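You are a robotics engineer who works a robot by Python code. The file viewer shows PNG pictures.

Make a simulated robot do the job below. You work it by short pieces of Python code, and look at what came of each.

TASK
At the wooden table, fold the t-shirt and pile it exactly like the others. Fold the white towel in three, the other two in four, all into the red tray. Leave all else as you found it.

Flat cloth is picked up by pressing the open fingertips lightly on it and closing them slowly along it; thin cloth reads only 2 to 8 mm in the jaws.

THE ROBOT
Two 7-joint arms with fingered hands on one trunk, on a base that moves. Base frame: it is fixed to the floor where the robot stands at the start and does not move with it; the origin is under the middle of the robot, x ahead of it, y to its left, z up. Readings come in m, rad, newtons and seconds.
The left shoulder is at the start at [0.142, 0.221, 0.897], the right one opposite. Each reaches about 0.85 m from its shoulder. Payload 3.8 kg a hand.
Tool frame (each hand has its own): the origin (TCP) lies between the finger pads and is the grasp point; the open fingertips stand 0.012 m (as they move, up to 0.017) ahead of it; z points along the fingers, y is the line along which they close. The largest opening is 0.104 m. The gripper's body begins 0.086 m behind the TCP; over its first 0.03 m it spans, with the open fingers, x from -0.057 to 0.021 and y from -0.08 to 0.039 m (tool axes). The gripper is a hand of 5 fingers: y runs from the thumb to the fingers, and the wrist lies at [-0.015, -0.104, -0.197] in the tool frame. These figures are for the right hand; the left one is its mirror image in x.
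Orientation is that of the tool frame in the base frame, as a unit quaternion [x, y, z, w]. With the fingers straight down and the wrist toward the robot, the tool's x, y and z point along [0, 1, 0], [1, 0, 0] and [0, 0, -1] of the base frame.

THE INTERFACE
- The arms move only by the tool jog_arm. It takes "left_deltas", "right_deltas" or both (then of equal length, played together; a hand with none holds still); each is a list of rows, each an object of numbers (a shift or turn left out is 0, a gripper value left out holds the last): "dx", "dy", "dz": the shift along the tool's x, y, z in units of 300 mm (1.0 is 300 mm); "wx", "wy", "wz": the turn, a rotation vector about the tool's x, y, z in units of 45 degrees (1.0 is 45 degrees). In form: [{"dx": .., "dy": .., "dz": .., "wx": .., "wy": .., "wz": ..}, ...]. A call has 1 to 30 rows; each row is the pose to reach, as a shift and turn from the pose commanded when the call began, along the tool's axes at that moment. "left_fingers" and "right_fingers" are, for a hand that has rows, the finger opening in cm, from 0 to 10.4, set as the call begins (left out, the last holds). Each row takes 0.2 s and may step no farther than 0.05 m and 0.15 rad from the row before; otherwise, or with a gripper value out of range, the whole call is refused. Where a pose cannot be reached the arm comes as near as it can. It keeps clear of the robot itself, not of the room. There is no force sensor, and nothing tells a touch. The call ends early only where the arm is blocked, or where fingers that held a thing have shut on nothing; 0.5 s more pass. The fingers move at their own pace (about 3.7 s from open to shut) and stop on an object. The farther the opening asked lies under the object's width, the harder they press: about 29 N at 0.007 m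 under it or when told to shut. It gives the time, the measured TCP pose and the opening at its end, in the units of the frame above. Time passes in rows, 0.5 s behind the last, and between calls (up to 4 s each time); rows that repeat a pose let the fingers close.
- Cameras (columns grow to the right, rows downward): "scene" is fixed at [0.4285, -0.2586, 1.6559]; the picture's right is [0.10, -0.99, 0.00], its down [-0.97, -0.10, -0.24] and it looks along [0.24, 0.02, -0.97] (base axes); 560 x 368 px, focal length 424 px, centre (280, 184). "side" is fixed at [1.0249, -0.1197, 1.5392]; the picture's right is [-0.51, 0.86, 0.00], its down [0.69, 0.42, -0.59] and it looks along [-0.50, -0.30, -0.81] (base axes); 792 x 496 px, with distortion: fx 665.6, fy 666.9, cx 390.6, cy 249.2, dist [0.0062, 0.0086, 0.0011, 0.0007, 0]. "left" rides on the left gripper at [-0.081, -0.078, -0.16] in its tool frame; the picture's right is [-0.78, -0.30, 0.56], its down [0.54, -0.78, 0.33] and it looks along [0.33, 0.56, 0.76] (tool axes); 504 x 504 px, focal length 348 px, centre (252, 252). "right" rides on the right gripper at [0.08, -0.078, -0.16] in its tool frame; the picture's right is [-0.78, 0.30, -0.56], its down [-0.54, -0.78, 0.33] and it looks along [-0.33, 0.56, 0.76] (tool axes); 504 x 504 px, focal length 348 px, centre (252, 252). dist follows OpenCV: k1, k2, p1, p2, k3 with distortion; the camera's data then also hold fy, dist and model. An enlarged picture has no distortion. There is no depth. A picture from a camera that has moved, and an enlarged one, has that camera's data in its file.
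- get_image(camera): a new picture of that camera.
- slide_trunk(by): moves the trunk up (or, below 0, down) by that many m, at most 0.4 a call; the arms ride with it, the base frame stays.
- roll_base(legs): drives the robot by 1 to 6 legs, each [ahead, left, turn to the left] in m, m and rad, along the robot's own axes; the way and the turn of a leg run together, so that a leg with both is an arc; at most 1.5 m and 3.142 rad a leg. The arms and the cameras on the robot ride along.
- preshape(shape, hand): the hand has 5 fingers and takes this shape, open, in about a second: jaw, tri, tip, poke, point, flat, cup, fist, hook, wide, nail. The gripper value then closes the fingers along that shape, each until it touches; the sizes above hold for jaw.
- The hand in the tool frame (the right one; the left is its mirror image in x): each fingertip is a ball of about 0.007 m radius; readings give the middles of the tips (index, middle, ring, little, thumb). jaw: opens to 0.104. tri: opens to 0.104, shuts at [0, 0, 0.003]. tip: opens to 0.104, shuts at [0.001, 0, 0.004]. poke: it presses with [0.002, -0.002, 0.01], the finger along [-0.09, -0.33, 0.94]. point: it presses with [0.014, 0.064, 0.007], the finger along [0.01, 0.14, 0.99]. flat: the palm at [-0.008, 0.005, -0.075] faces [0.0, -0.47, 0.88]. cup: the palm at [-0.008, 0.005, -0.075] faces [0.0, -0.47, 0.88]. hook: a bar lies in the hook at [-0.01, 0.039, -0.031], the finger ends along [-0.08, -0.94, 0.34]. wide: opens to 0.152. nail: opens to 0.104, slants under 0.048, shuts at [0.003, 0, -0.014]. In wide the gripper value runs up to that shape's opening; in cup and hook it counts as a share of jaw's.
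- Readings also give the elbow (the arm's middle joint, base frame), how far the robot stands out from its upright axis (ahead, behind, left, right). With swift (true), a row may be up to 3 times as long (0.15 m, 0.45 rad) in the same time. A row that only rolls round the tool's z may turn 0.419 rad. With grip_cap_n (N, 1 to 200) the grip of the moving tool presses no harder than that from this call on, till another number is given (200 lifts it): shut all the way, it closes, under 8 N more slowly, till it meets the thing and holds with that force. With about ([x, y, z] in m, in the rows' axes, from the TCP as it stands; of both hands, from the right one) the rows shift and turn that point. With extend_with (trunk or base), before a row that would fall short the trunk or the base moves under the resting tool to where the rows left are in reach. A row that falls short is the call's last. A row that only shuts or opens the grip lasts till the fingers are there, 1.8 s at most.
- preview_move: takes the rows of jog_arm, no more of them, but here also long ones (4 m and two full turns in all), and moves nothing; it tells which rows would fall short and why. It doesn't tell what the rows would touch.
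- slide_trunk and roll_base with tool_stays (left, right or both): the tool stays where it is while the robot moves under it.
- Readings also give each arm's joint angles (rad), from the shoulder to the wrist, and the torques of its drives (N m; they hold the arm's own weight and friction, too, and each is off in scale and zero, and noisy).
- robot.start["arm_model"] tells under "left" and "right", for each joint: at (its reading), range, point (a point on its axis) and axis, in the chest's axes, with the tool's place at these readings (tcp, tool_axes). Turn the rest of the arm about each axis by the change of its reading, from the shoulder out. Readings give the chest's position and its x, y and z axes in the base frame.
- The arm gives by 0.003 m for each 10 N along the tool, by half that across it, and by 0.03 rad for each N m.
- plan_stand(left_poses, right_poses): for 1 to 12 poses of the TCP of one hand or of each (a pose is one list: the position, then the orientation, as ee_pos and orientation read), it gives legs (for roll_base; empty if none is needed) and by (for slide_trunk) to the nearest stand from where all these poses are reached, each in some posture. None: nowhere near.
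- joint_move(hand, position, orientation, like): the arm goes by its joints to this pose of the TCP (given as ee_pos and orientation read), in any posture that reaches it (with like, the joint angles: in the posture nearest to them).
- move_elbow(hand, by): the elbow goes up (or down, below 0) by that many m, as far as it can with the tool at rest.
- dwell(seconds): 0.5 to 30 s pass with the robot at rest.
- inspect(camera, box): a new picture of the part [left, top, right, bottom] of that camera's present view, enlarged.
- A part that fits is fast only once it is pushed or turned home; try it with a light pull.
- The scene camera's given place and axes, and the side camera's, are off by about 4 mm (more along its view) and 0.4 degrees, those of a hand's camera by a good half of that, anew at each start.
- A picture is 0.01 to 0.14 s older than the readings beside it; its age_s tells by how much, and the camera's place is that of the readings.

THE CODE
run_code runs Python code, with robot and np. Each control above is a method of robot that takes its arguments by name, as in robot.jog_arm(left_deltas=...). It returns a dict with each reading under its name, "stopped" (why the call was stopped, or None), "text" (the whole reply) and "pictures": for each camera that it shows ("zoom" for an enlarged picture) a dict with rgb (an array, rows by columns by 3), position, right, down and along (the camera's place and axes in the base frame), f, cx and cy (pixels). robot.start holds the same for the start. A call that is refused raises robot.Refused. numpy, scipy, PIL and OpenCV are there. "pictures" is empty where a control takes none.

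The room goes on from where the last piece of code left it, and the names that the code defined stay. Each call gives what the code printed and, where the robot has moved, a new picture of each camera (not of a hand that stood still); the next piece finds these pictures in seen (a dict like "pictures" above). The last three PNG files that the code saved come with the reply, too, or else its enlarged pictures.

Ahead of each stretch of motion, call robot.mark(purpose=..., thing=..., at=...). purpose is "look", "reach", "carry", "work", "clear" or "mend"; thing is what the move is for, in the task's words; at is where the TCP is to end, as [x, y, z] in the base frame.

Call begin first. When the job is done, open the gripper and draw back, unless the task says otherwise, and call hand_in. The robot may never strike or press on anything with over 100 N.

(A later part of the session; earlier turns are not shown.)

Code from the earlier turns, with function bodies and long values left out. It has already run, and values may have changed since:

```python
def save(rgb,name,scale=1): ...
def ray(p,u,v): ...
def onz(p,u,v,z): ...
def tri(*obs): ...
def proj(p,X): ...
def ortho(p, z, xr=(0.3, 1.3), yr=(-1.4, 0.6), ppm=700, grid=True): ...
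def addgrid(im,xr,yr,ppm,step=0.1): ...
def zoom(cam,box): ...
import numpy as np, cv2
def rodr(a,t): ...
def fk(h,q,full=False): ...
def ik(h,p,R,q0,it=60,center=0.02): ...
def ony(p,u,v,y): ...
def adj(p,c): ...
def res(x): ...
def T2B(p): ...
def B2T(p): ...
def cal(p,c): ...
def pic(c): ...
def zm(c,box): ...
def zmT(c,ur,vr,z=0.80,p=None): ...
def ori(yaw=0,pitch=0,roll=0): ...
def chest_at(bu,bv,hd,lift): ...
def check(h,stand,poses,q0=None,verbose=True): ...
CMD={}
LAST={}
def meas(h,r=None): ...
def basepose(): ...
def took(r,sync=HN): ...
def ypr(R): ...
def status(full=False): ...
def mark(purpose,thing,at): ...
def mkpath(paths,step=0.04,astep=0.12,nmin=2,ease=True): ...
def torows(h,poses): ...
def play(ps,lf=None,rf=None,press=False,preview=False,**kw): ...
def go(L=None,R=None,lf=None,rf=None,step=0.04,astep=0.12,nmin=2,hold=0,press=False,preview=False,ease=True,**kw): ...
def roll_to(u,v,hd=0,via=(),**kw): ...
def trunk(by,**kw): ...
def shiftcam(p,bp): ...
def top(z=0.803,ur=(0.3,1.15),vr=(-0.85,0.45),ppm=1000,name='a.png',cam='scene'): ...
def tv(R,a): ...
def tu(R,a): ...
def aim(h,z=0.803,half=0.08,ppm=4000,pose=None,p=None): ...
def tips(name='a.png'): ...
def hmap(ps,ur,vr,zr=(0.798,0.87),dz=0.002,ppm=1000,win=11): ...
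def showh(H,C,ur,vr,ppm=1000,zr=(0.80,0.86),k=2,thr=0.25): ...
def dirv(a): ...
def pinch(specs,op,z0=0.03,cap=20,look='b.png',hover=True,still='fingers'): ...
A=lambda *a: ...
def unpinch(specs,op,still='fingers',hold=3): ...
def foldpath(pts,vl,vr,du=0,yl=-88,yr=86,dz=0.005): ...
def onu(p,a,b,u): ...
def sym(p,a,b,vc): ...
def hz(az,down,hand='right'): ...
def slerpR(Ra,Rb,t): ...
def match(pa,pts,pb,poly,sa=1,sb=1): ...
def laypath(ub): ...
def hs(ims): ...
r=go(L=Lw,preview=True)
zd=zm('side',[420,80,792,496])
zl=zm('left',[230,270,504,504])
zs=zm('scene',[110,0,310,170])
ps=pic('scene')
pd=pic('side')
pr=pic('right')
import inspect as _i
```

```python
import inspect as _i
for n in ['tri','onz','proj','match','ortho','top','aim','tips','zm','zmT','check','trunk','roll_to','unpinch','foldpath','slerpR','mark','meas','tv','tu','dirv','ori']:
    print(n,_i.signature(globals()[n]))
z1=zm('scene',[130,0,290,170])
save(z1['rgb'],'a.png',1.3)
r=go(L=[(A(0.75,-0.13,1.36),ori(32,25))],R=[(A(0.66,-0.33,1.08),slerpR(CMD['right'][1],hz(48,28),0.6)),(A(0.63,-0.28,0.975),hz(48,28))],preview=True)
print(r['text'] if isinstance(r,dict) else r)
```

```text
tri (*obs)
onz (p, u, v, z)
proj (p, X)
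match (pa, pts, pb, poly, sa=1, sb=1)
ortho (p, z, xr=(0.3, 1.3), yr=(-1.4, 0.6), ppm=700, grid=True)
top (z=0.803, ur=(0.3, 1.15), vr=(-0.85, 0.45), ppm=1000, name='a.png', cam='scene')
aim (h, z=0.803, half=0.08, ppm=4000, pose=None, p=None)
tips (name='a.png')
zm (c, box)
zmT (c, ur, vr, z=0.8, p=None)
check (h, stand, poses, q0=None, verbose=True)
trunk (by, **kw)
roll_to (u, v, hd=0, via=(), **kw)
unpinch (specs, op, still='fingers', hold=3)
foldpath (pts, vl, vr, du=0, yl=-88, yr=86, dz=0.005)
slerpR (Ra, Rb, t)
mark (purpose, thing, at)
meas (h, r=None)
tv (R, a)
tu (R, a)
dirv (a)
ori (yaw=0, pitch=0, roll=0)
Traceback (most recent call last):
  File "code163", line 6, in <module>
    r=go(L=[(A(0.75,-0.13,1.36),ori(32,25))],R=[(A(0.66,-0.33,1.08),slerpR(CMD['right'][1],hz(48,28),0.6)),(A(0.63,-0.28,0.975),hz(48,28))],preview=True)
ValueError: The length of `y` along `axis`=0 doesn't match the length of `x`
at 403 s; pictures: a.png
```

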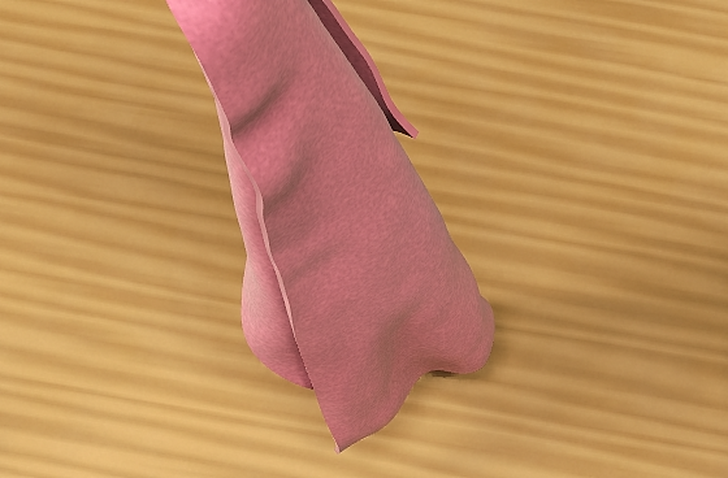

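```python
Rl0=CMD['left'][1];Rr0=CMD['right'][1]
for zl in (1.36,1.385):
    r=go(L=[(A(0.74,-0.10,zl-0.012),slerpR(Rl0,ori(32,25),0.5)),(A(0.75,-0.13,zl),ori(32,25))],R=[(A(0.66,-0.335,1.10),slerpR(Rr0,hz(45,28),0.55)),(A(0.63,-0.28,0.985),hz(45,28))],preview=True)
    print(zl, r['text'][:900] if isinstance(r,dict) else r)
for lift in (0.428,0.453):
    print(lift)
    check('right',(0.211,-0.103,0,lift),[(A(0.63,-0.28,0.985),hz(45,28)),(A(0.67,-0.215,0.96),hz(35,28)),(A(0.73,-0.17,0.94),hz(30,28)),(A(0.73,-0.17,0.92),hz(30,35))],q0=LAST['right_joint angles'])
    check('left',(0.211,-0.103,0,lift),[(A(0.74,-0.10,1.36),ori(-5,24)),(A(0.75,-0.13,1.385),ori(32,25))],q0=LAST['left_joint angles'])
```

```text
preview 18 rows: every row is in reach
left fingertips at the last pose, as now bent (base frame): [[0.756, -0.166, 1.362], [0.746, -0.154, 1.362], [0.732, -0.144, 1.363], [0.721, -0.131, 1.374], [0.741, -0.172, 1.359]]
right fingertips at the last pose, as now bent (base frame): [[0.639, -0.33, 0.99], [0.633, -0.335, 0.975], [0.625, -0.344, 0.962], [0.613, -0.357, 0.955], [0.596, -0.288, 0.985]]
1.36 every row is in reach
left fingertips at the last pose, as now bent (base frame): [[0.756, -0.166, 1.362], [0.746, -0.154, 1.362], [0.732, -0.144, 1.363], [0.721, -0.131, 1.374], [0.741, -0.172, 1.359]]
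right fingertips at the last pose, as now bent (base frame): [[0.639, -0.33, 0.99], [0.633, -0.335, 0.975], [0.625, -0.344, 0.962], [0.613, -0.357, 0.955], [0.596, -0.288, 0.985]]
preview 18 rows: every row is in reach
left fingertips at the last pose, as now bent (base frame): [[0.756, -0.166, 1.387], [0.746, -0.154, 1.387], [0.732, -0.144, 1.388], [0.721, -0.131, 1.399], [0.741, -0.172, 1.384]]
right fingertips at the last pose, as now bent (base frame): [[0.639, -0.33, 0.99], [0.633, -0.335, 0.975], [0.625, -0.344, 0.962], [0.613, -0.357, 0.955], [0.596, -0.288, 0.985]]
1.385 every row is in reach
left fingertips at the last pose, as now bent (base frame): [[0.756, -0.166, 1.387], [0.746, -0.154, 1.387], [0.732, -0.144, 1.388], [0.721, -0.131, 1.399], [0.741, -0.172, 1.384]]
right fingertips at the last pose, as now bent (base frame): [[0.639, -0.33, 0.99], [0.633, -0.335, 0.975], [0.625, -0.344, 0.962], [0.613, -0.357, 0.955], [0.596, -0.288, 0.985]]
0.428
right [ 0.63 -0.28  0.98] err 0.000 0.00 q [-0.53  0.05  0.01  2.11  0.19 -0.39  1.11] margin 0.40 j4 elbow [ 0.1  -0.34  1.09]
right [ 0.67 -0.22  0.96] err 0.000 0.00 q [-0.36  0.01 -0.27  1.9  -0.82 -0.5   2.07] margin 0.41 j2 elbow [ 0.15 -0.32  1.07]
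right [ 0.73 -0.17  0.94] err 0.000 0.00 q [-0.1  -0.06 -0.38  1.59 -1.08 -0.64  2.37] margin 0.34 j2 elbow [ 0.22 -0.29  1.07]
right [ 0.73 -0.17  0.92] err 0.000 0.00 q [-0.04 -0.02 -0.44  1.56 -0.95 -0.77  2.26] margin 0.38 j2 elbow [ 0.24 -0.31  1.07]
left [ 0.74 -0.1   1.36] err 0.000 0.00 q [ 1.71  0.51 -1.31  1.87  0.77 -1.5   1.21] margin 0.51 j6 elbow [0.49 0.24 1.4 ]
left [ 0.75 -0.13  1.38] err 0.000 0.00 q [ 2.32 -0.03 -1.97  1.36  1.34 -1.63  1.78] margin 0.37 j2 elbow [0.44 0.08 1.55]
0.453
right [ 0.63 -0.28  0.98] err 0.000 0.00 q [-0.52  0.04  0.01  2.03  0.25 -0.33  1.03] margin 0.44 j2 elbow [ 0.1  -0.33  1.12]
right [ 0.67 -0.22  0.96] err 0.000 0.00 q [-0.36 -0.02 -0.24  1.82 -0.9  -0.43  2.14] margin 0.38 j2 elbow [ 0.15 -0.31  1.1 ]
right [ 0.73 -0.17  0.94] err 0.000 0.00 q [-0.1  -0.1  -0.35  1.5  -1.19 -0.58  2.47] margin 0.31 j2 elbow [ 0.22 -0.29  1.09]
right [ 0.73 -0.17  0.92] err 0.000 0.00 q [-0.04 -0.05 -0.41  1.46 -1.03 -0.7   2.34] margin 0.35 j2 elbow [ 0.24 -0.3   1.09]
left [ 0.74 -0.1   1.36] err 0.000 0.00 q [ 1.61  0.51 -1.28  1.91  0.69 -1.51  1.21] margin 0.50 j6 elbow [0.49 0.24 1.4 ]
left [ 0.75 -0.13  1.38] err 0.000 0.00 q [ 2.28 -0.03 -1.98  1.4   1.31 -1.63  1.83] margin 0.37 j2 elbow [0.45 0.08 1.56]
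at 403 s; pictures: scene, side
```

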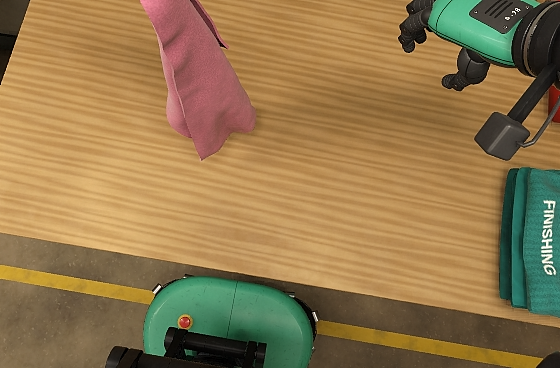

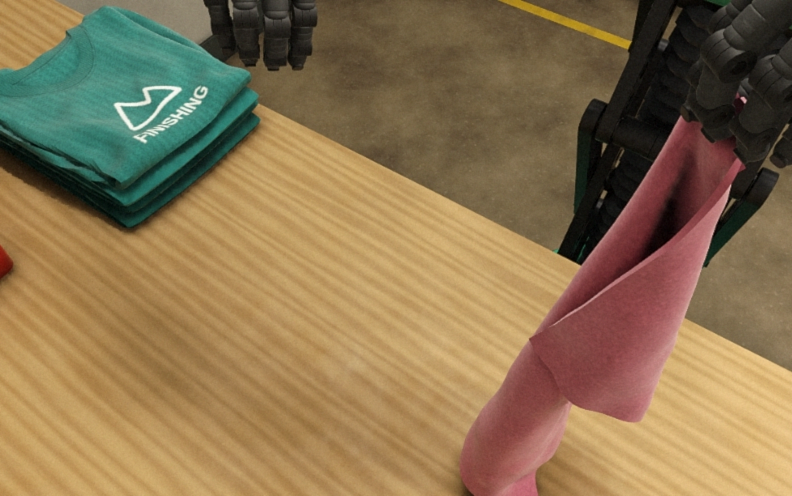

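```python
mark('reach','pink towel, second corner',A(0.63,-0.28,0.985))
r=go(L=[(A(0.74,-0.10,1.37),slerpR(Rl0,ori(30,25),0.45)),(A(0.75,-0.13,1.385),ori(30,25))],R=[(A(0.66,-0.335,1.10),slerpR(Rr0,hz(45,28),0.55)),(A(0.63,-0.28,0.985),hz(45,28))],rf=5.0,astep=0.10,hold=2)
status()
```

```text
t 408.2 stopped None base [ 0.211 -0.103  0.057] lift [-0.428, 0.029]
  left [ 0.7503 -0.1297  1.3865] ypr [30.3 25.4 -0.2] w 0.0025 q [ 1.78  0.04 -1.32  1.4   0.56 -2.02  1.47] elb [0.51 0.1  1.42]
  right [ 0.6304 -0.2799  0.9866] ypr [-44.8   0.1  62.2] w 0.0485 q [-0.52  0.    0.03  2.11  0.26 -0.41  0.99] elb [ 0.1  -0.33  1.09]
at 408 s; pictures: scene, right, left, side
```

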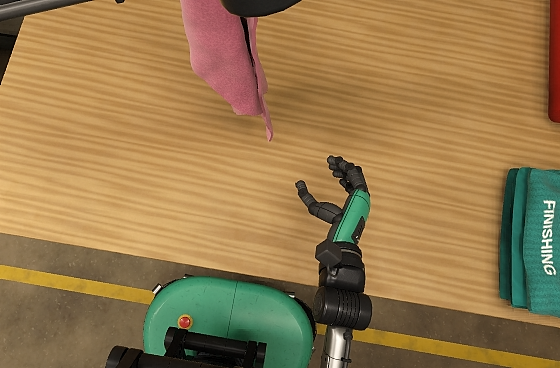

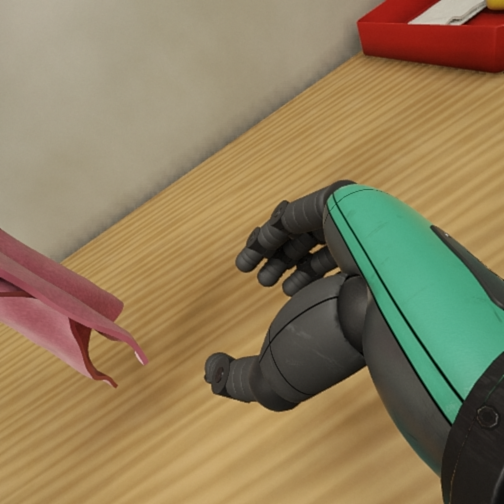

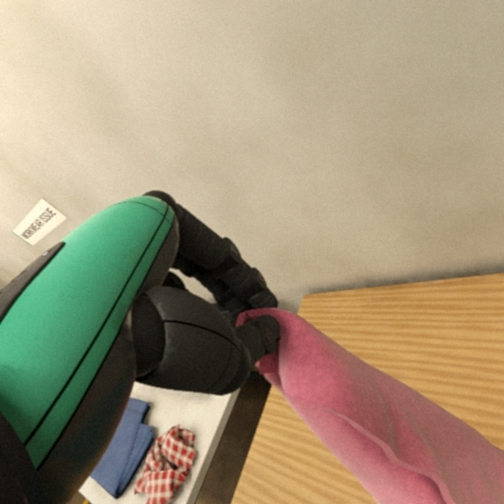

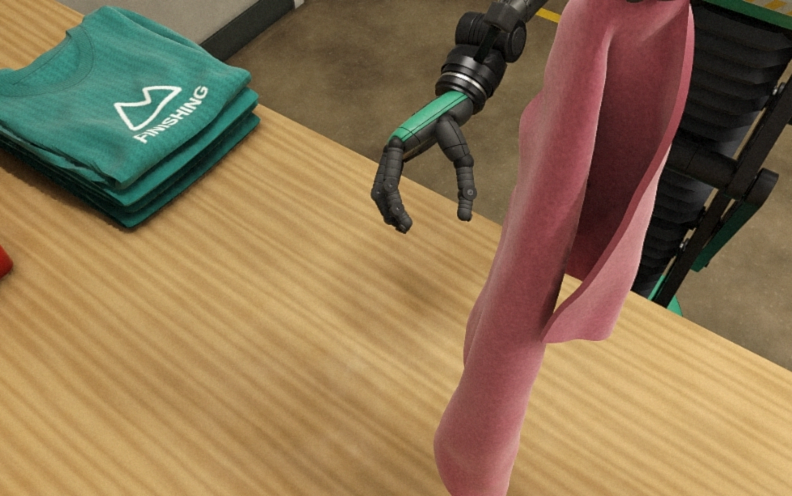

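```python
zs=zm('scene',[170,0,320,150]); zr=zm('right',[0,220,200,420]); zd=zm('side',[400,200,650,450])
print(zs['rgb'].shape,zr['rgb'].shape,zd['rgb'].shape)
save(zs['rgb'],'a.png',1.5);save(zr['rgb'],'b.png',1.5);save(zd['rgb'],'c.png',1.2)
```

```text
(368, 560, 3) (504, 504, 3) (498, 792, 3)
at 409 s; pictures: a.png, b.png, c.png
```

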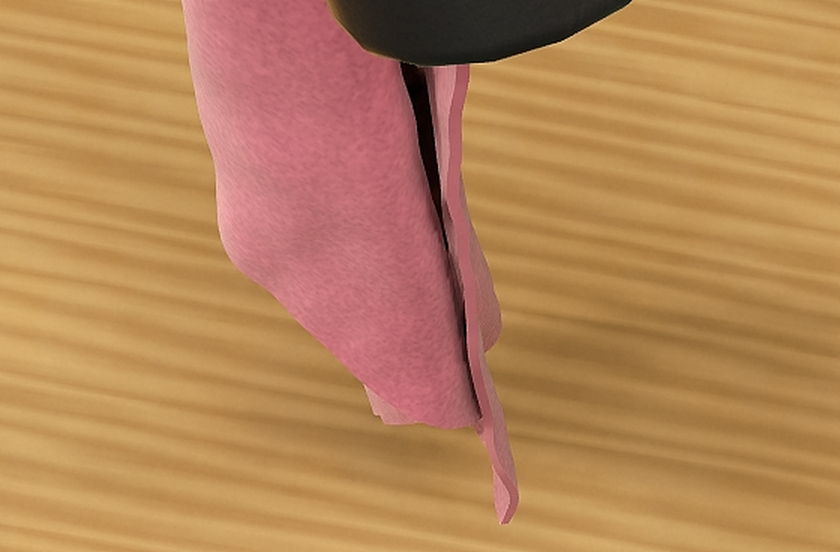

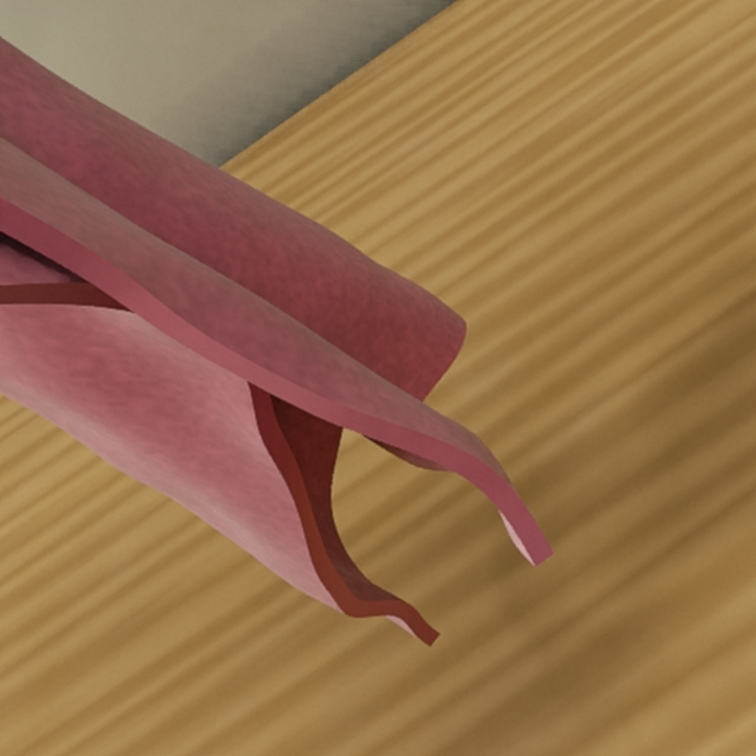

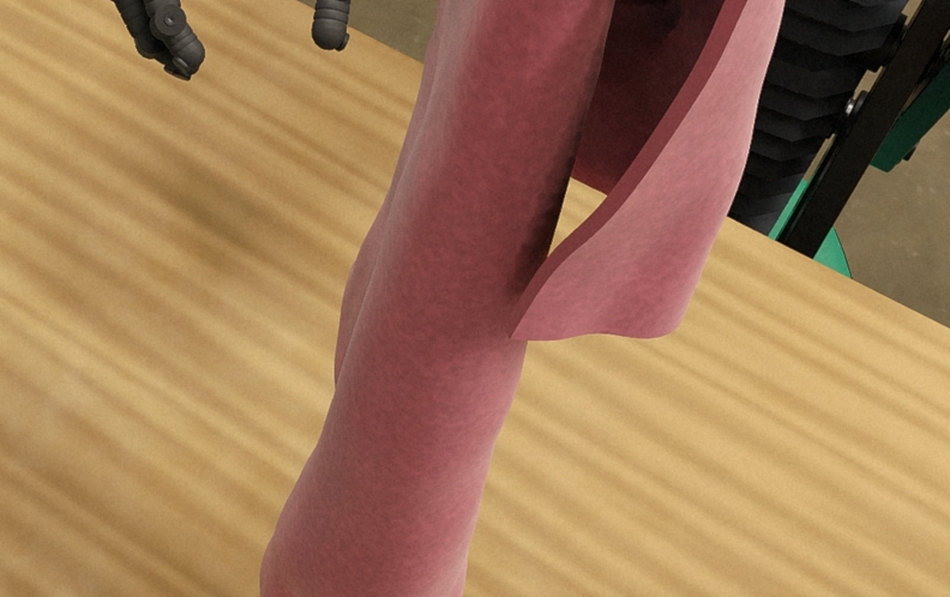

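```python
print('corner',tri((zs,506/1.5,522/1.5),(zr,545/1.5,559/1.5)))
print('diag',tri((zs,383/1.5,422/1.5),(zr,435/1.5,640/1.5)))
polyS=[(506,522),(513,500),(505,470),(480,390),(468,300),(455,200),(463,70)]
ptsR=[(510,505),(480,470),(420,445),(330,410),(240,370),(150,310),(60,250),(0,215)]
print(match(zr,ptsR,zs,polyS,1.5,1.5))
print('bulge',tri((zs,495/1.5,340/1.5),(zr,464/1.5,330/1.5)))
print('fold',tri((zs,478/1.5,425/1.5),(zr,135/1.5,300/1.5)))
```

```text
corner (array([ 0.6946, -0.1795,  0.9288]), [0.0015, 0.0015])
diag (array([ 0.7694, -0.0954,  0.8502]), [0.0016, 0.0016])
[(array([ 0.7108, -0.1773,  0.933 ]), [0.0, 0.0]), (array([ 0.7346, -0.1669,  0.9253]), [0.0, 0.0]), (array([ 0.7248, -0.1693,  0.9497]), [0.0, 0.0]), (array([ 0.7094, -0.1737,  0.9818]), [0.0, 0.0]), (array([ 0.7028, -0.1746,  1.0046]), [0.0, 0.0]), (array([ 0.7149, -0.1676,  1.0177]), [0.0, 0.0]), (array([ 0.7211, -0.1641,  1.0334]), [0.0, 0.0]), (array([ 0.7187, -0.1647,  1.0452]), [0.0001, 0.0001])]
bulge (array([ 0.8   , -0.1576,  0.9115]), [0.0035, 0.0035])
fold (array([ 0.7051, -0.1694,  1.0244]), [0.0035, 0.0035])
at 409 s; pictures: none, as the robot has not moved
```

```python
G=A(0.720,-0.1715,0.955);Rg=hz(24,28)
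S=G-0.055*Rg[:,2]
r=go(R=[(S,Rg),(G,Rg)],preview=True)
if 'every row' in r['text']:
    mark('reach','pink towel, second corner',G)
    r=go(R=[(S,Rg)],rf=3.8,step=0.025,astep=0.08)
    status()
    zr2=zm('right',[60,170,330,440]); zs2=zm('scene',[210,70,340,200])
    save(zr2['rgb'],'a.png',1.5);save(zs2['rgb'],'b.png',1.5)
```

```text
preview 6 rows: every row is in reach
right fingertips at the last pose, as now bent (base frame): [[0.727, -0.237, 0.958], [0.72, -0.24, 0.943], [0.709, -0.245, 0.93], [0.693, -0.253, 0.923], [0.701, -0.178, 0.954]]
t 411.5 stopped None base [ 0.211 -0.103  0.057] lift [-0.428, 0.029]
  left [ 0.7502 -0.1301  1.3865] ypr [30.2 25.3 -0.2] w 0.0025 q [ 1.79  0.04 -1.34  1.4   0.59 -2.01  1.48] elb [0.51 0.1  1.43]
  right [ 0.6757 -0.1919  0.9802] ypr [-66.    0.1  61.8] w 0.038 q [-0.14  0.2  -0.62  1.87 -0.99 -1.02  2.49] elb [ 0.2  -0.37  1.07]
at 412 s; pictures: scene, right, side, a.png, b.png
```

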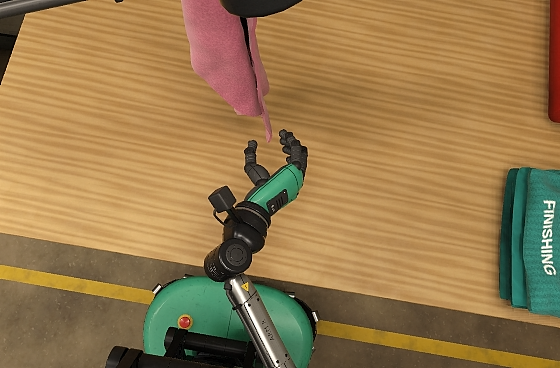

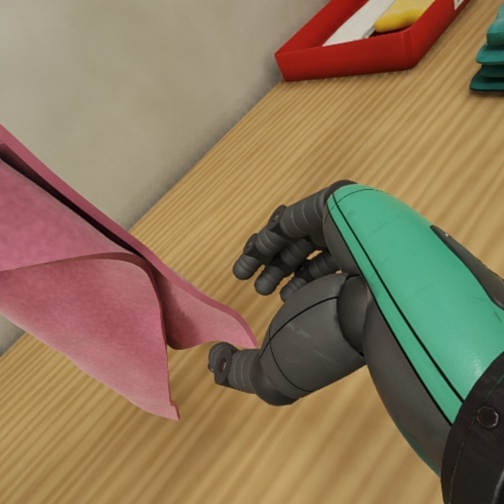

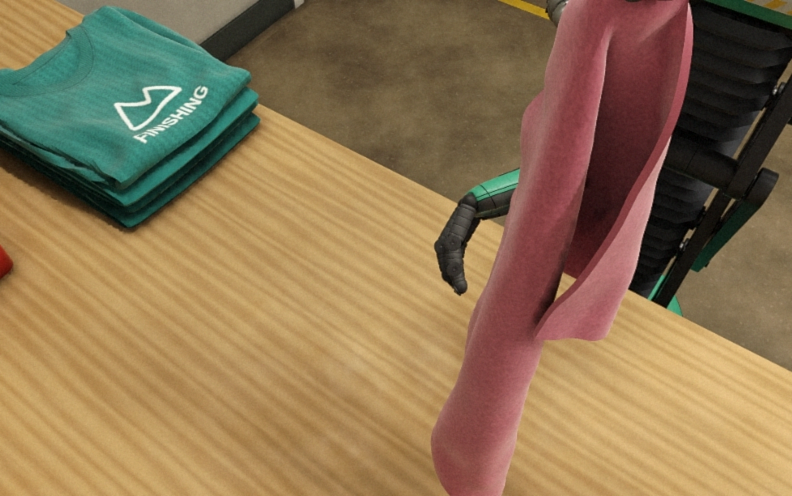

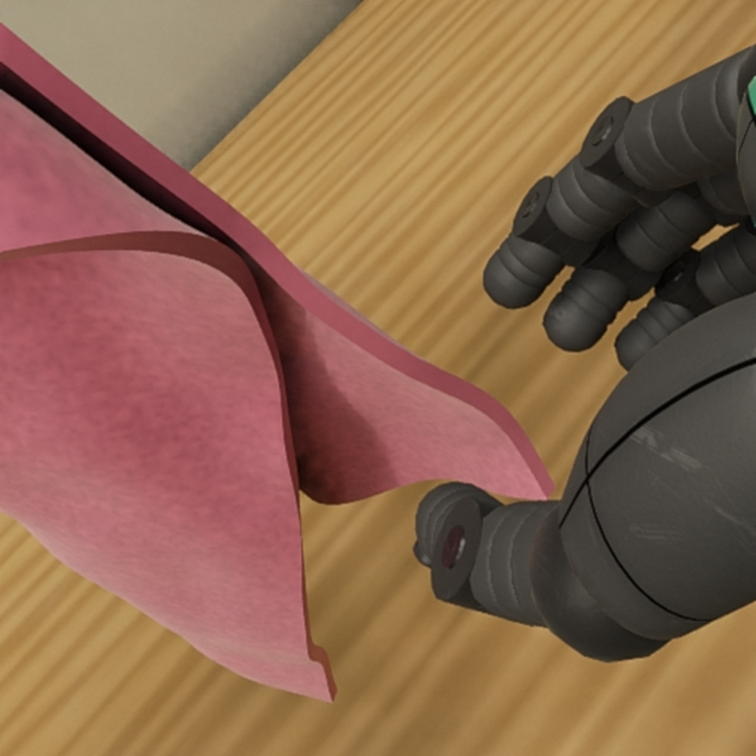

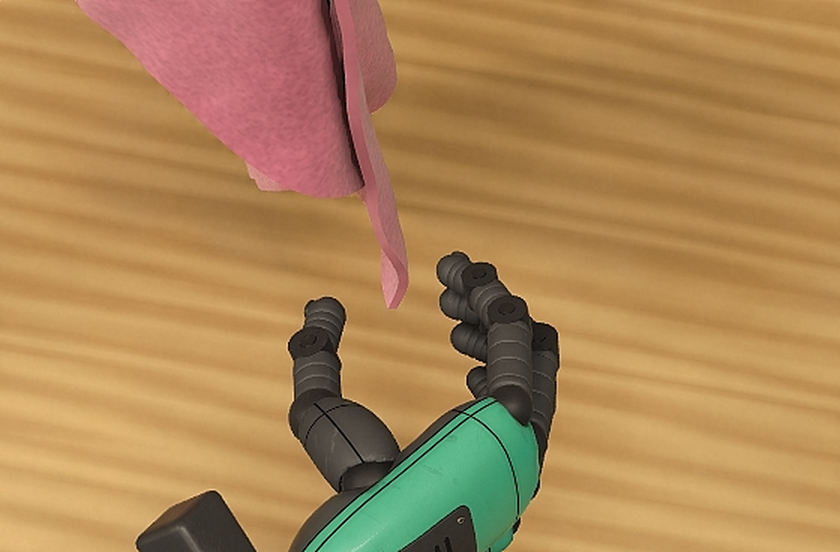

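```python
print('corner',tri((zr2,549/1.5,493/1.5),(zr,545/1.5,559/1.5)),tri((zr2,549/1.5,493/1.5),(zs2,393/1.5,306/1.5)),tri((zr2,549/1.5,493/1.5),(zr,545/1.5,559/1.5),(zs2,393/1.5,306/1.5)))
poly2=[(549,493),(525,445),(490,408),(440,380),(380,345),(310,295),(250,240),(150,160),(0,40)]
print('near edge');
for a in match(zr,ptsR,zr2,poly2,1.5,1.5): print(a)
polyF2=[(0,262),(130,242),(215,250),(255,295),(280,370),(295,460),(303,560),(310,650),(332,695)]
print('far edge')
for a in match(zr,[(60,292),(120,296),(260,390),(290,460),(320,540),(350,605),(435,640)],zr2,polyF2,1.5,1.5): print(a)
# where would the grasp point show
for P in (G,G+np.array([0,0,0.005])): print(np.array(proj(zr2,P))*1.5)
print('hem pt',[ (z,onz(zr2,420/1.5,482/1.5,z)) for z in (0.92,0.925,0.93,0.935)])
```

```text
corner (array([ 0.6886, -0.1845,  0.9358]), [0.0003, 0.0003]) (array([ 0.6889, -0.182 ,  0.9372]), [0.0027, 0.0027]) (array([ 0.6909, -0.1824,  0.9335]), [0.0025, 0.0008, 0.0031])
near edge
(array([ 0.6916, -0.1883,  0.9511]), [0.0, 0.0])
(array([ 0.6952, -0.1888,  0.96  ]), [0.0, 0.0])
(array([ 0.6949, -0.1862,  0.9738]), [0.0, 0.0])
(array([ 0.6947, -0.1823,  0.9922]), [0.0001, 0.0001])
(array([ 0.6948, -0.1794,  1.0096]), [0.0, 0.0])
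(array([ 0.6974, -0.1781,  1.0268]), [0.0001, 0.0001])
(array([ 0.6995, -0.177 ,  1.0428]), [0.0001, 0.0001])
(array([ 0.7002, -0.1761,  1.0524]), [0.0, 0.0])
far edge
(array([ 0.6982, -0.172 ,  1.0379]), [0.0, 0.0])
(array([ 0.7048, -0.1728,  1.0282]), [0.0, 0.0])
(array([ 0.7208, -0.1624,  0.9869]), [0.0001, 0.0001])
(array([ 0.7235, -0.1516,  0.9675]), [0.0001, 0.0001])
(array([ 0.729 , -0.1353,  0.9405]), [0.0001, 0.0001])
(array([ 0.736 , -0.1196,  0.913 ]), [0.0, 0.0])
(array([ 0.759 , -0.1058,  0.8637]), [0.001, 0.001])
[392.18750148 437.85547514]
[381.09884578 427.47296195]
hem pt [(0.92, array([ 0.73616474, -0.16912269,  0.92      ])), (0.925, array([ 0.73159358, -0.16889549,  0.925     ])), (0.93, array([ 0.72702242, -0.1686683 ,  0.93      ])), (0.935, array([ 0.72245127, -0.16844111,  0.935     ]))]
at 412 s; pictures: none, as the robot has not moved
```

```python
G=A(0.7135,-0.177,0.957)
mark('reach','pink towel, second corner',G)
r=go(R=[(G,Rg)],step=0.02)
zr3=zm('right',[110,190,350,430]); save(zr3['rgb'],'a.png',1.2)
r=go(R=[(G,Rg)],rf=0,nmin=7,ease=False,hold=1,grip_cap_n=20)
print(LAST['right_width'],LAST['right_fingertips'])
zr4=zm('right',[110,190,350,430]); save(zr4['rgb'],'b.png',1.2)
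```

```text
0.0 [[0.0051, 0.0014, 0.0048], [-0.0116, 0.0014, 0.0054], [-0.0277, -0.0006, -0.0006], [-0.0414, 0.0016, -0.012], [-0.0016, -0.0081, 0.0037]]
at 417 s; pictures: scene, right, side, a.png, b.png
```

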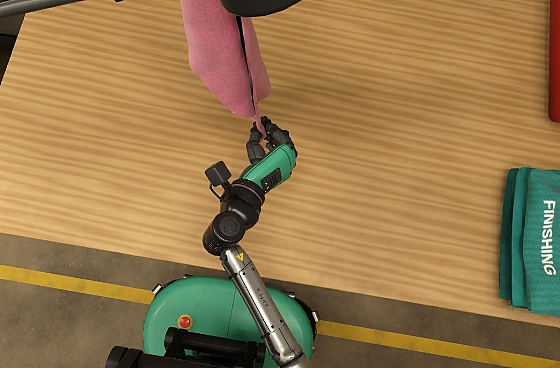

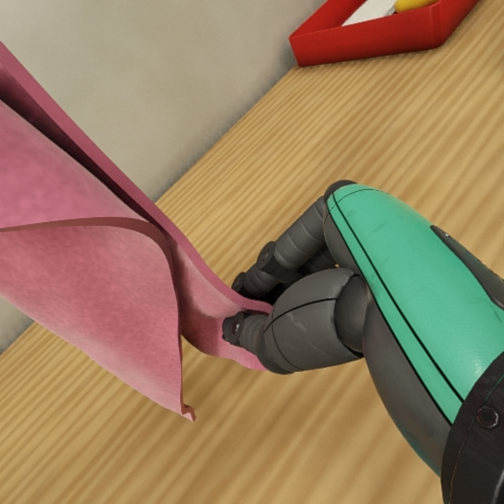

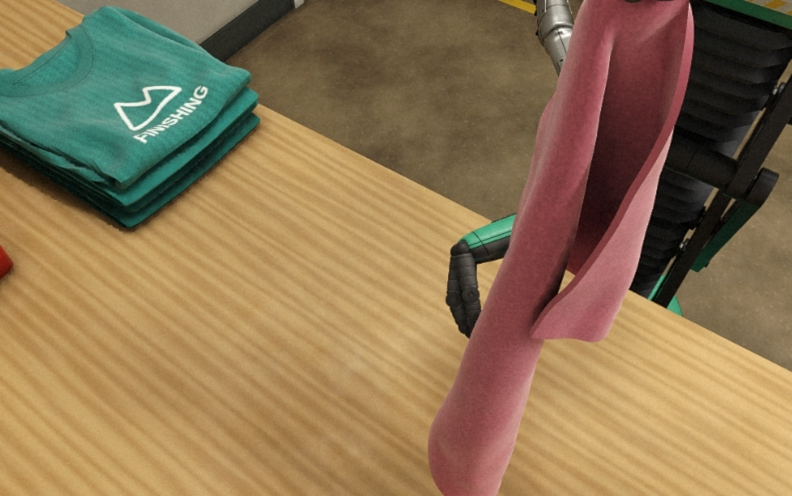

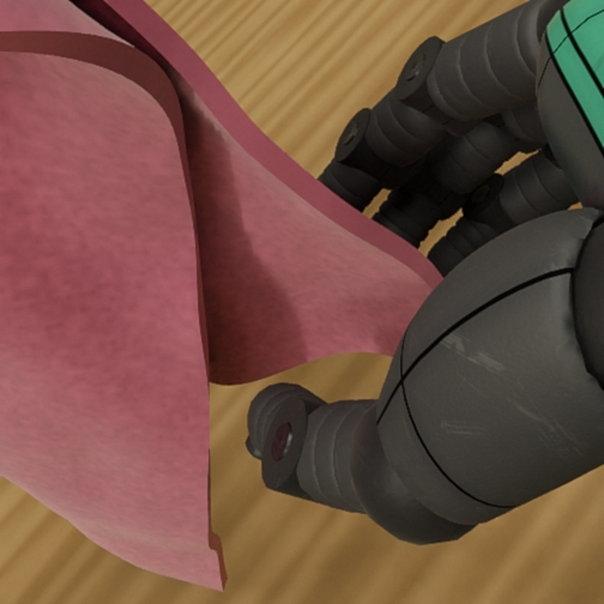

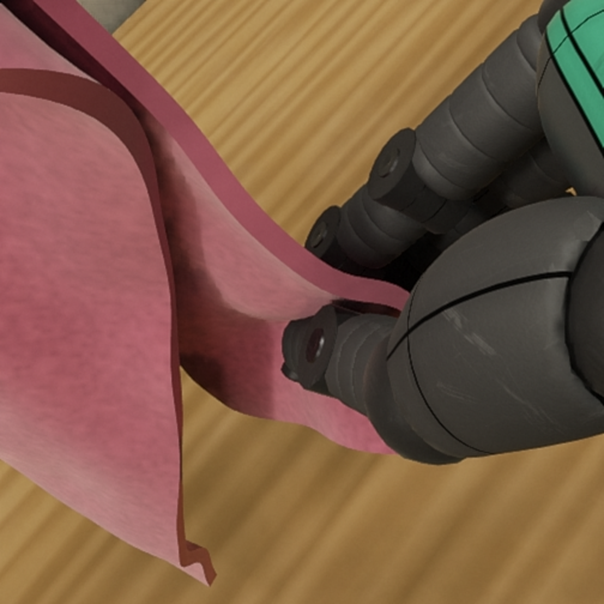

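```python
def swing(phi,c,D=0.425):
    a=np.radians(phi); d=np.array([0.085*np.cos(a),np.sin(a)+0.108*np.cos(a),np.cos(a)]);d/=np.linalg.norm(d)
    return c+d*D/2,c-d*D/2
Rl0=CMD['left'][1];Rr0=CMD['right'][1]
Lw=[];Rw=[]
for t,phi,c in ((0.25,22,A(0.722,-0.145,1.19)),(0.5,45,A(0.70,-0.13,1.195)),(0.75,68,A(0.67,-0.112,1.18)),(1,90,A(0.64,-0.10,1.155))):
    pl,pr_=swing(phi,c)
    Lw.append((pl,slerpR(Rl0,ori(-45,18),t)));Rw.append((pr_,slerpR(Rr0,ori(10,15),t)))
    print(pl,pr_)
r=go(L=Lw,R=Rw,preview=True)
for lift in (0.428,0.36):
    print('lift',lift)
    check('left',(0.211,-0.103,0,lift),Lw+[(A(0.63,0.115,1.07),ori(-45,18)),(A(0.78,0.115,0.95),ori(-45,15)),(A(0.66,0.115,0.86),ori(-45,15))],q0=LAST['left_joint angles'])
    check('right',(0.211,-0.103,0,lift),Rw+[(A(0.63,-0.315,1.07),ori(10,15)),(A(0.78,-0.315,0.95),ori(10,15)),(A(0.66,-0.315,0.855),ori(10,45))],q0=LAST['right_joint angles'])
```

```text
[ 0.73803169 -0.04842769  1.37860812] [ 0.70596831 -0.24157231  1.00139188]
[0.71208231 0.02749643 1.33714479] [ 0.68791769 -0.28749643  1.05285521]
[0.67651793 0.08607502 1.25668152] [ 0.66348207 -0.31007502  1.10331848]
[0.64   0.1125 1.155 ] [ 0.64   -0.3125  1.155 ]
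preview 15 rows: every row is in reach
left fingertips at the last pose, as now bent (base frame): [[0.649, 0.067, 1.154], [0.659, 0.078, 1.154], [0.666, 0.095, 1.156], [0.676, 0.107, 1.168], [0.641, 0.081, 1.153]]
right fingertips at the last pose, as now bent (base frame): [[0.625, -0.341, 1.151], [0.626, -0.357, 1.15], [0.625, -0.374, 1.154], [0.626, -0.388, 1.167], [0.615, -0.348, 1.149]]
lift 0.428
left [ 0.74 -0.05  1.38] err 0.000 0.00 q [ 2.14  0.52 -1.71  1.85  1.02 -1.52  1.51] margin 0.49 j6 elbow [0.45 0.24 1.5 ]
left [0.71 0.03 1.34] err 0.000 0.00 q [ 1.89  1.   -1.52  2.14  0.98 -1.24  1.12] margin 0.37 j4 elbow [0.4  0.35 1.42]
left [0.68 0.09 1.26] err 0.000 0.00 q [ 1.6   1.39 -1.44  2.26  1.18 -0.81  0.58] margin 0.25 j4 elbow [0.3  0.4  1.36]
left [0.64 0.11 1.16] err 0.000 0.00 q [ 1.3   1.54 -1.45  2.18  1.71 -0.51 -0.28] margin 0.33 j4 elbow [0.26 0.41 1.35]
left [0.63 0.12 1.07] err 0.000 0.00 q [ 1.04  1.5  -1.44  2.13  1.64 -0.31 -0.38] margin 0.38 j4 elbow [0.27 0.41 1.34]
left [0.78 0.12 0.95] err 0.000 0.00 q [ 0.79  0.85 -1.1   1.27  1.83 -0.53 -0.89] margin 1.03 j5 elbow [0.38 0.32 1.22]
left [0.66 0.12 0.86] err 0.000 0.00 q [ 0.32  0.95 -0.91  1.52  1.78 -0.33 -1.  ] margin 1.00 j4 elbow [0.3  0.34 1.19]
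right [ 0.71 -0.24  1.  ] err 0.000 0.00 q [-0.05  0.46 -0.54  1.97 -0.6  -0.92  2.04] margin 0.54 j4 elbow [ 0.23 -0.44  1.09]
right [ 0.69 -0.29  1.05] err 0.000 0.00 q [-0.01  0.83 -0.48  2.2  -0.17 -0.94  1.66] margin 0.31 j4 elbow [ 0.25 -0.53  1.15]
right [ 0.66 -0.31  1.1 ] err 0.000 0.00 q [ 0.12  1.17 -0.45  2.35  0.24 -0.96  1.35] margin 0.17 j4 elbow [ 0.26 -0.59  1.24]
right [ 0.64 -0.31  1.16] err 0.000 0.00 q [ 0.39  1.31 -0.5   2.42  0.66 -1.06  0.92] margin 0.09 j4 elbow [ 0.28 -0.6   1.29]
right [ 0.63 -0.32  1.07] err 0.000 0.00 q [ 0.2   1.3  -0.6   2.37  0.35 -0.9   1.04] margin 0.15 j4 elbow [ 0.27 -0.6   1.27]
right [ 0.78 -0.32  0.95] err 0.000 0.00 q [ 0.48  0.75 -0.79  1.58  0.36 -0.66  0.65] margin 0.93 j4 elbow [ 0.35 -0.51  1.17]
right [ 0.66 -0.32  0.86] err 0.000 0.00 q [-0.31  0.06  0.06  1.49 -0.71  0.34  0.73] margin 0.47 j2 elbow [ 0.16 -0.34  1.07]
lift 0.36
left [ 0.74 -0.05  1.38] err 0.000 0.00 q [ 2.26  0.48 -1.68  1.71  1.15 -1.52  1.39] margin 0.49 j6 elbow [0.44 0.23 1.46]
left [0.71 0.03 1.34] err 0.000 0.00 q [ 2.03  0.94 -1.48  2.03  1.15 -1.3   1.02] margin 0.49 j4 elbow [0.4  0.34 1.38]
left [0.68 0.09 1.26] err 0.000 0.00 q [ 1.75  1.34 -1.38  2.19  1.37 -0.95  0.51] margin 0.32 j4 elbow [0.31 0.4  1.31]
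left [0.64 0.11 1.16] err 0.000 0.00 q [ 1.46  1.55 -1.39  2.19  1.79 -0.68 -0.22] margin 0.32 j4 elbow [0.26 0.41 1.29]
left [0.63 0.12 1.07] err 0.000 0.00 q [ 1.21  1.57 -1.42  2.2   1.7  -0.46 -0.31] margin 0.31 j4 elbow [0.25 0.41 1.28]
left [0.78 0.12 0.95] err 0.000 0.00 q [ 0.96  0.97 -1.22  1.43  1.8  -0.55 -0.69] margin 1.07 j5 elbow [0.38 0.34 1.19]
left [0.66 0.12 0.86] err 0.000 0.00 q [ 0.6   1.16 -1.19  1.73  1.69 -0.26 -0.69] margin 0.78 j4 elbow [0.31 0.38 1.18]
right [ 0.71 -0.24  1.  ] err 0.000 0.00 q [ 0.07  0.58 -0.59  2.14 -0.44 -1.12  2.  ] margin 0.37 j4 elbow [ 0.26 -0.47  1.04]
right [ 0.69 -0.29  1.05] err 0.000 0.00 q [ 0.12  0.93 -0.46  2.33  0.02 -1.1   1.64] margin 0.19 j4 elbow [ 0.27 -0.55  1.11]
right [ 0.66 -0.31  1.1 ] err 0.000 0.00 q [ 0.27  1.24 -0.4   2.42  0.47 -1.07  1.31] margin 0.09 j4 elbow [ 0.28 -0.6   1.2 ]
right [ 0.64 -0.31  1.16] err 0.000 0.00 q [ 0.61  1.31 -0.47  2.43  0.89 -1.2   0.85] margin 0.08 j4 elbow [ 0.29 -0.6   1.23]
right [ 0.63 -0.32  1.07] err 0.000 0.00 q [ 0.36  1.38 -0.55  2.45  0.59 -0.99  1.  ] margin 0.07 j4 elbow [ 0.27 -0.61  1.23]
right [ 0.78 -0.32  0.95] err 0.000 0.00 q [ 0.54  0.82 -0.75  1.73  0.47 -0.81  0.62] margin 0.78 j4 elbow [ 0.35 -0.52  1.12]
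right [ 0.66 -0.32  0.86] err 0.000 0.00 q [-0.4   0.19 -0.01  1.78 -0.94  0.13  1.09] margin 0.59 j2 elbow [ 0.14 -0.38  1.01]
at 417 s; pictures: scene, side
```

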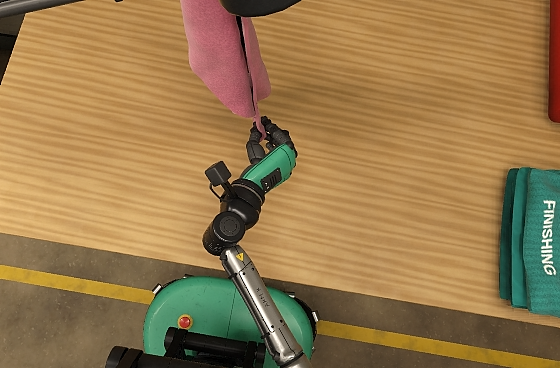

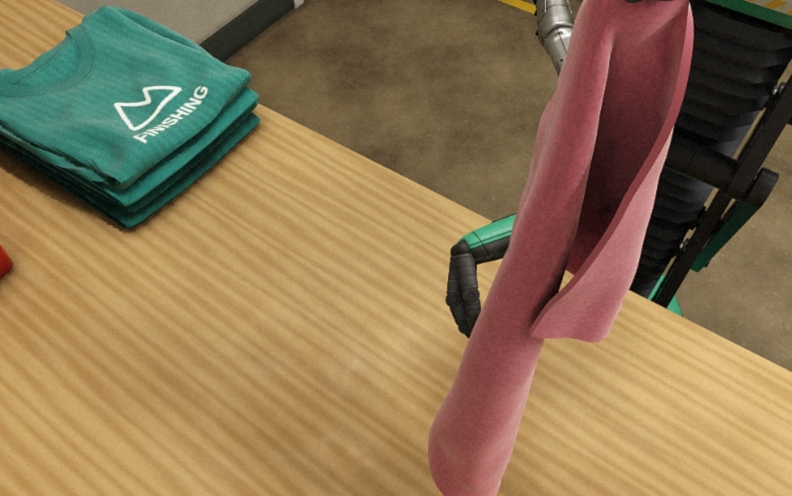

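```python
Lw[-1]=(A(0.645,0.1125,1.145),ori(-45,18));Rw[-1]=(A(0.645,-0.3125,1.145),ori(10,15))
mark('work','pink towel, spread by two corners',Rw[-1][0])
r=go(L=Lw,R=Rw,step=0.03,astep=0.09,hold=3)
status(True)
```

```text
t 421.1 stopped None base [ 0.211 -0.103  0.057] lift [-0.428, 0.029]
  left [0.6437 0.1118 1.145 ] ypr [-44.7  17.7  -0.4] w 0.0023 q [ 1.21  1.52 -1.38  2.16  1.71 -0.5  -0.3 ] elb [0.26 0.41 1.35]
    tips [[-0.0024, 0.0118, 0.0051], [0.011, 0.0093, 0.0038], [0.027, 0.0037, 0.0008], [0.0432, 0.005, -0.0123], [-0.0023, -0.0036, 0.0005]] tq [9.23, 1.07, 9.75, 0.71, 0.16, 0.86, 0.28]
  right [ 0.6449 -0.3133  1.1437] ypr [10.2 15.   0. ] w 0.0 q [ 0.44  1.3  -0.57  2.4   0.63 -1.04  0.93] elb [ 0.28 -0.6   1.28]
    tips [[0.0054, 0.0034, 0.0048], [-0.0116, 0.0014, 0.0054], [-0.0277, -0.0006, -0.0006], [-0.0414, 0.0016, -0.012], [-0.0022, -0.0077, 0.0032]] tq [6.05, 4.72, 5.29, 1.91, -0.58, 0.43, -0.01]
at 421 s; pictures: scene, right, left, side
```

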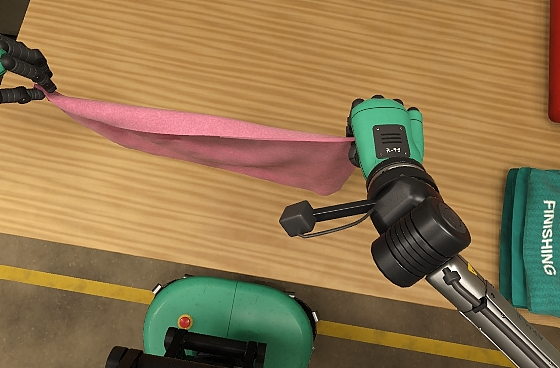

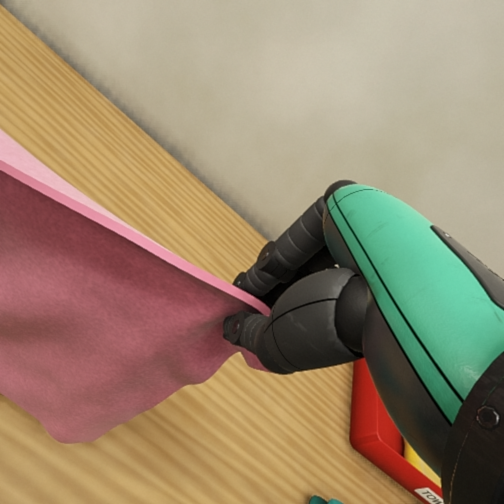

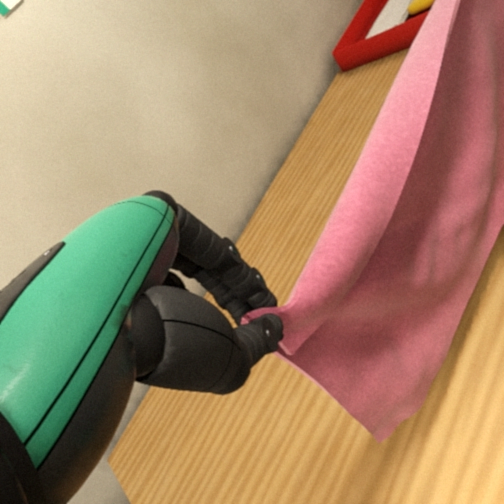

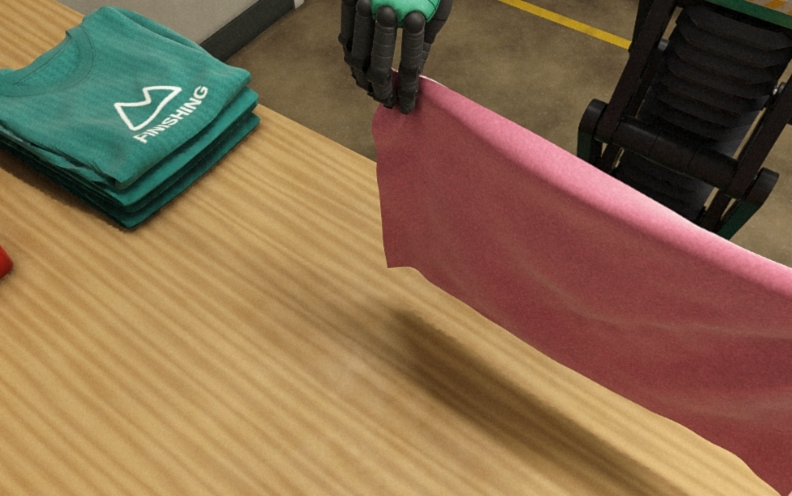

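```python
pd=pic('side');ps=pic('scene');pl=pic('left');pr=pic('right')
zs=zm('scene',[20,60,380,220]); zl=zm('left',[220,220,500,500]); zr=zm('right',[0,200,300,500])
save(zs['rgb'],'a.png',2.2);save(hs([zl['rgb'],zr['rgb']]),'b.png',1.5);save(pd['rgb'],'c.png',1.5)
```

```text
at 423 s; pictures: a.png, b.png, c.png
```

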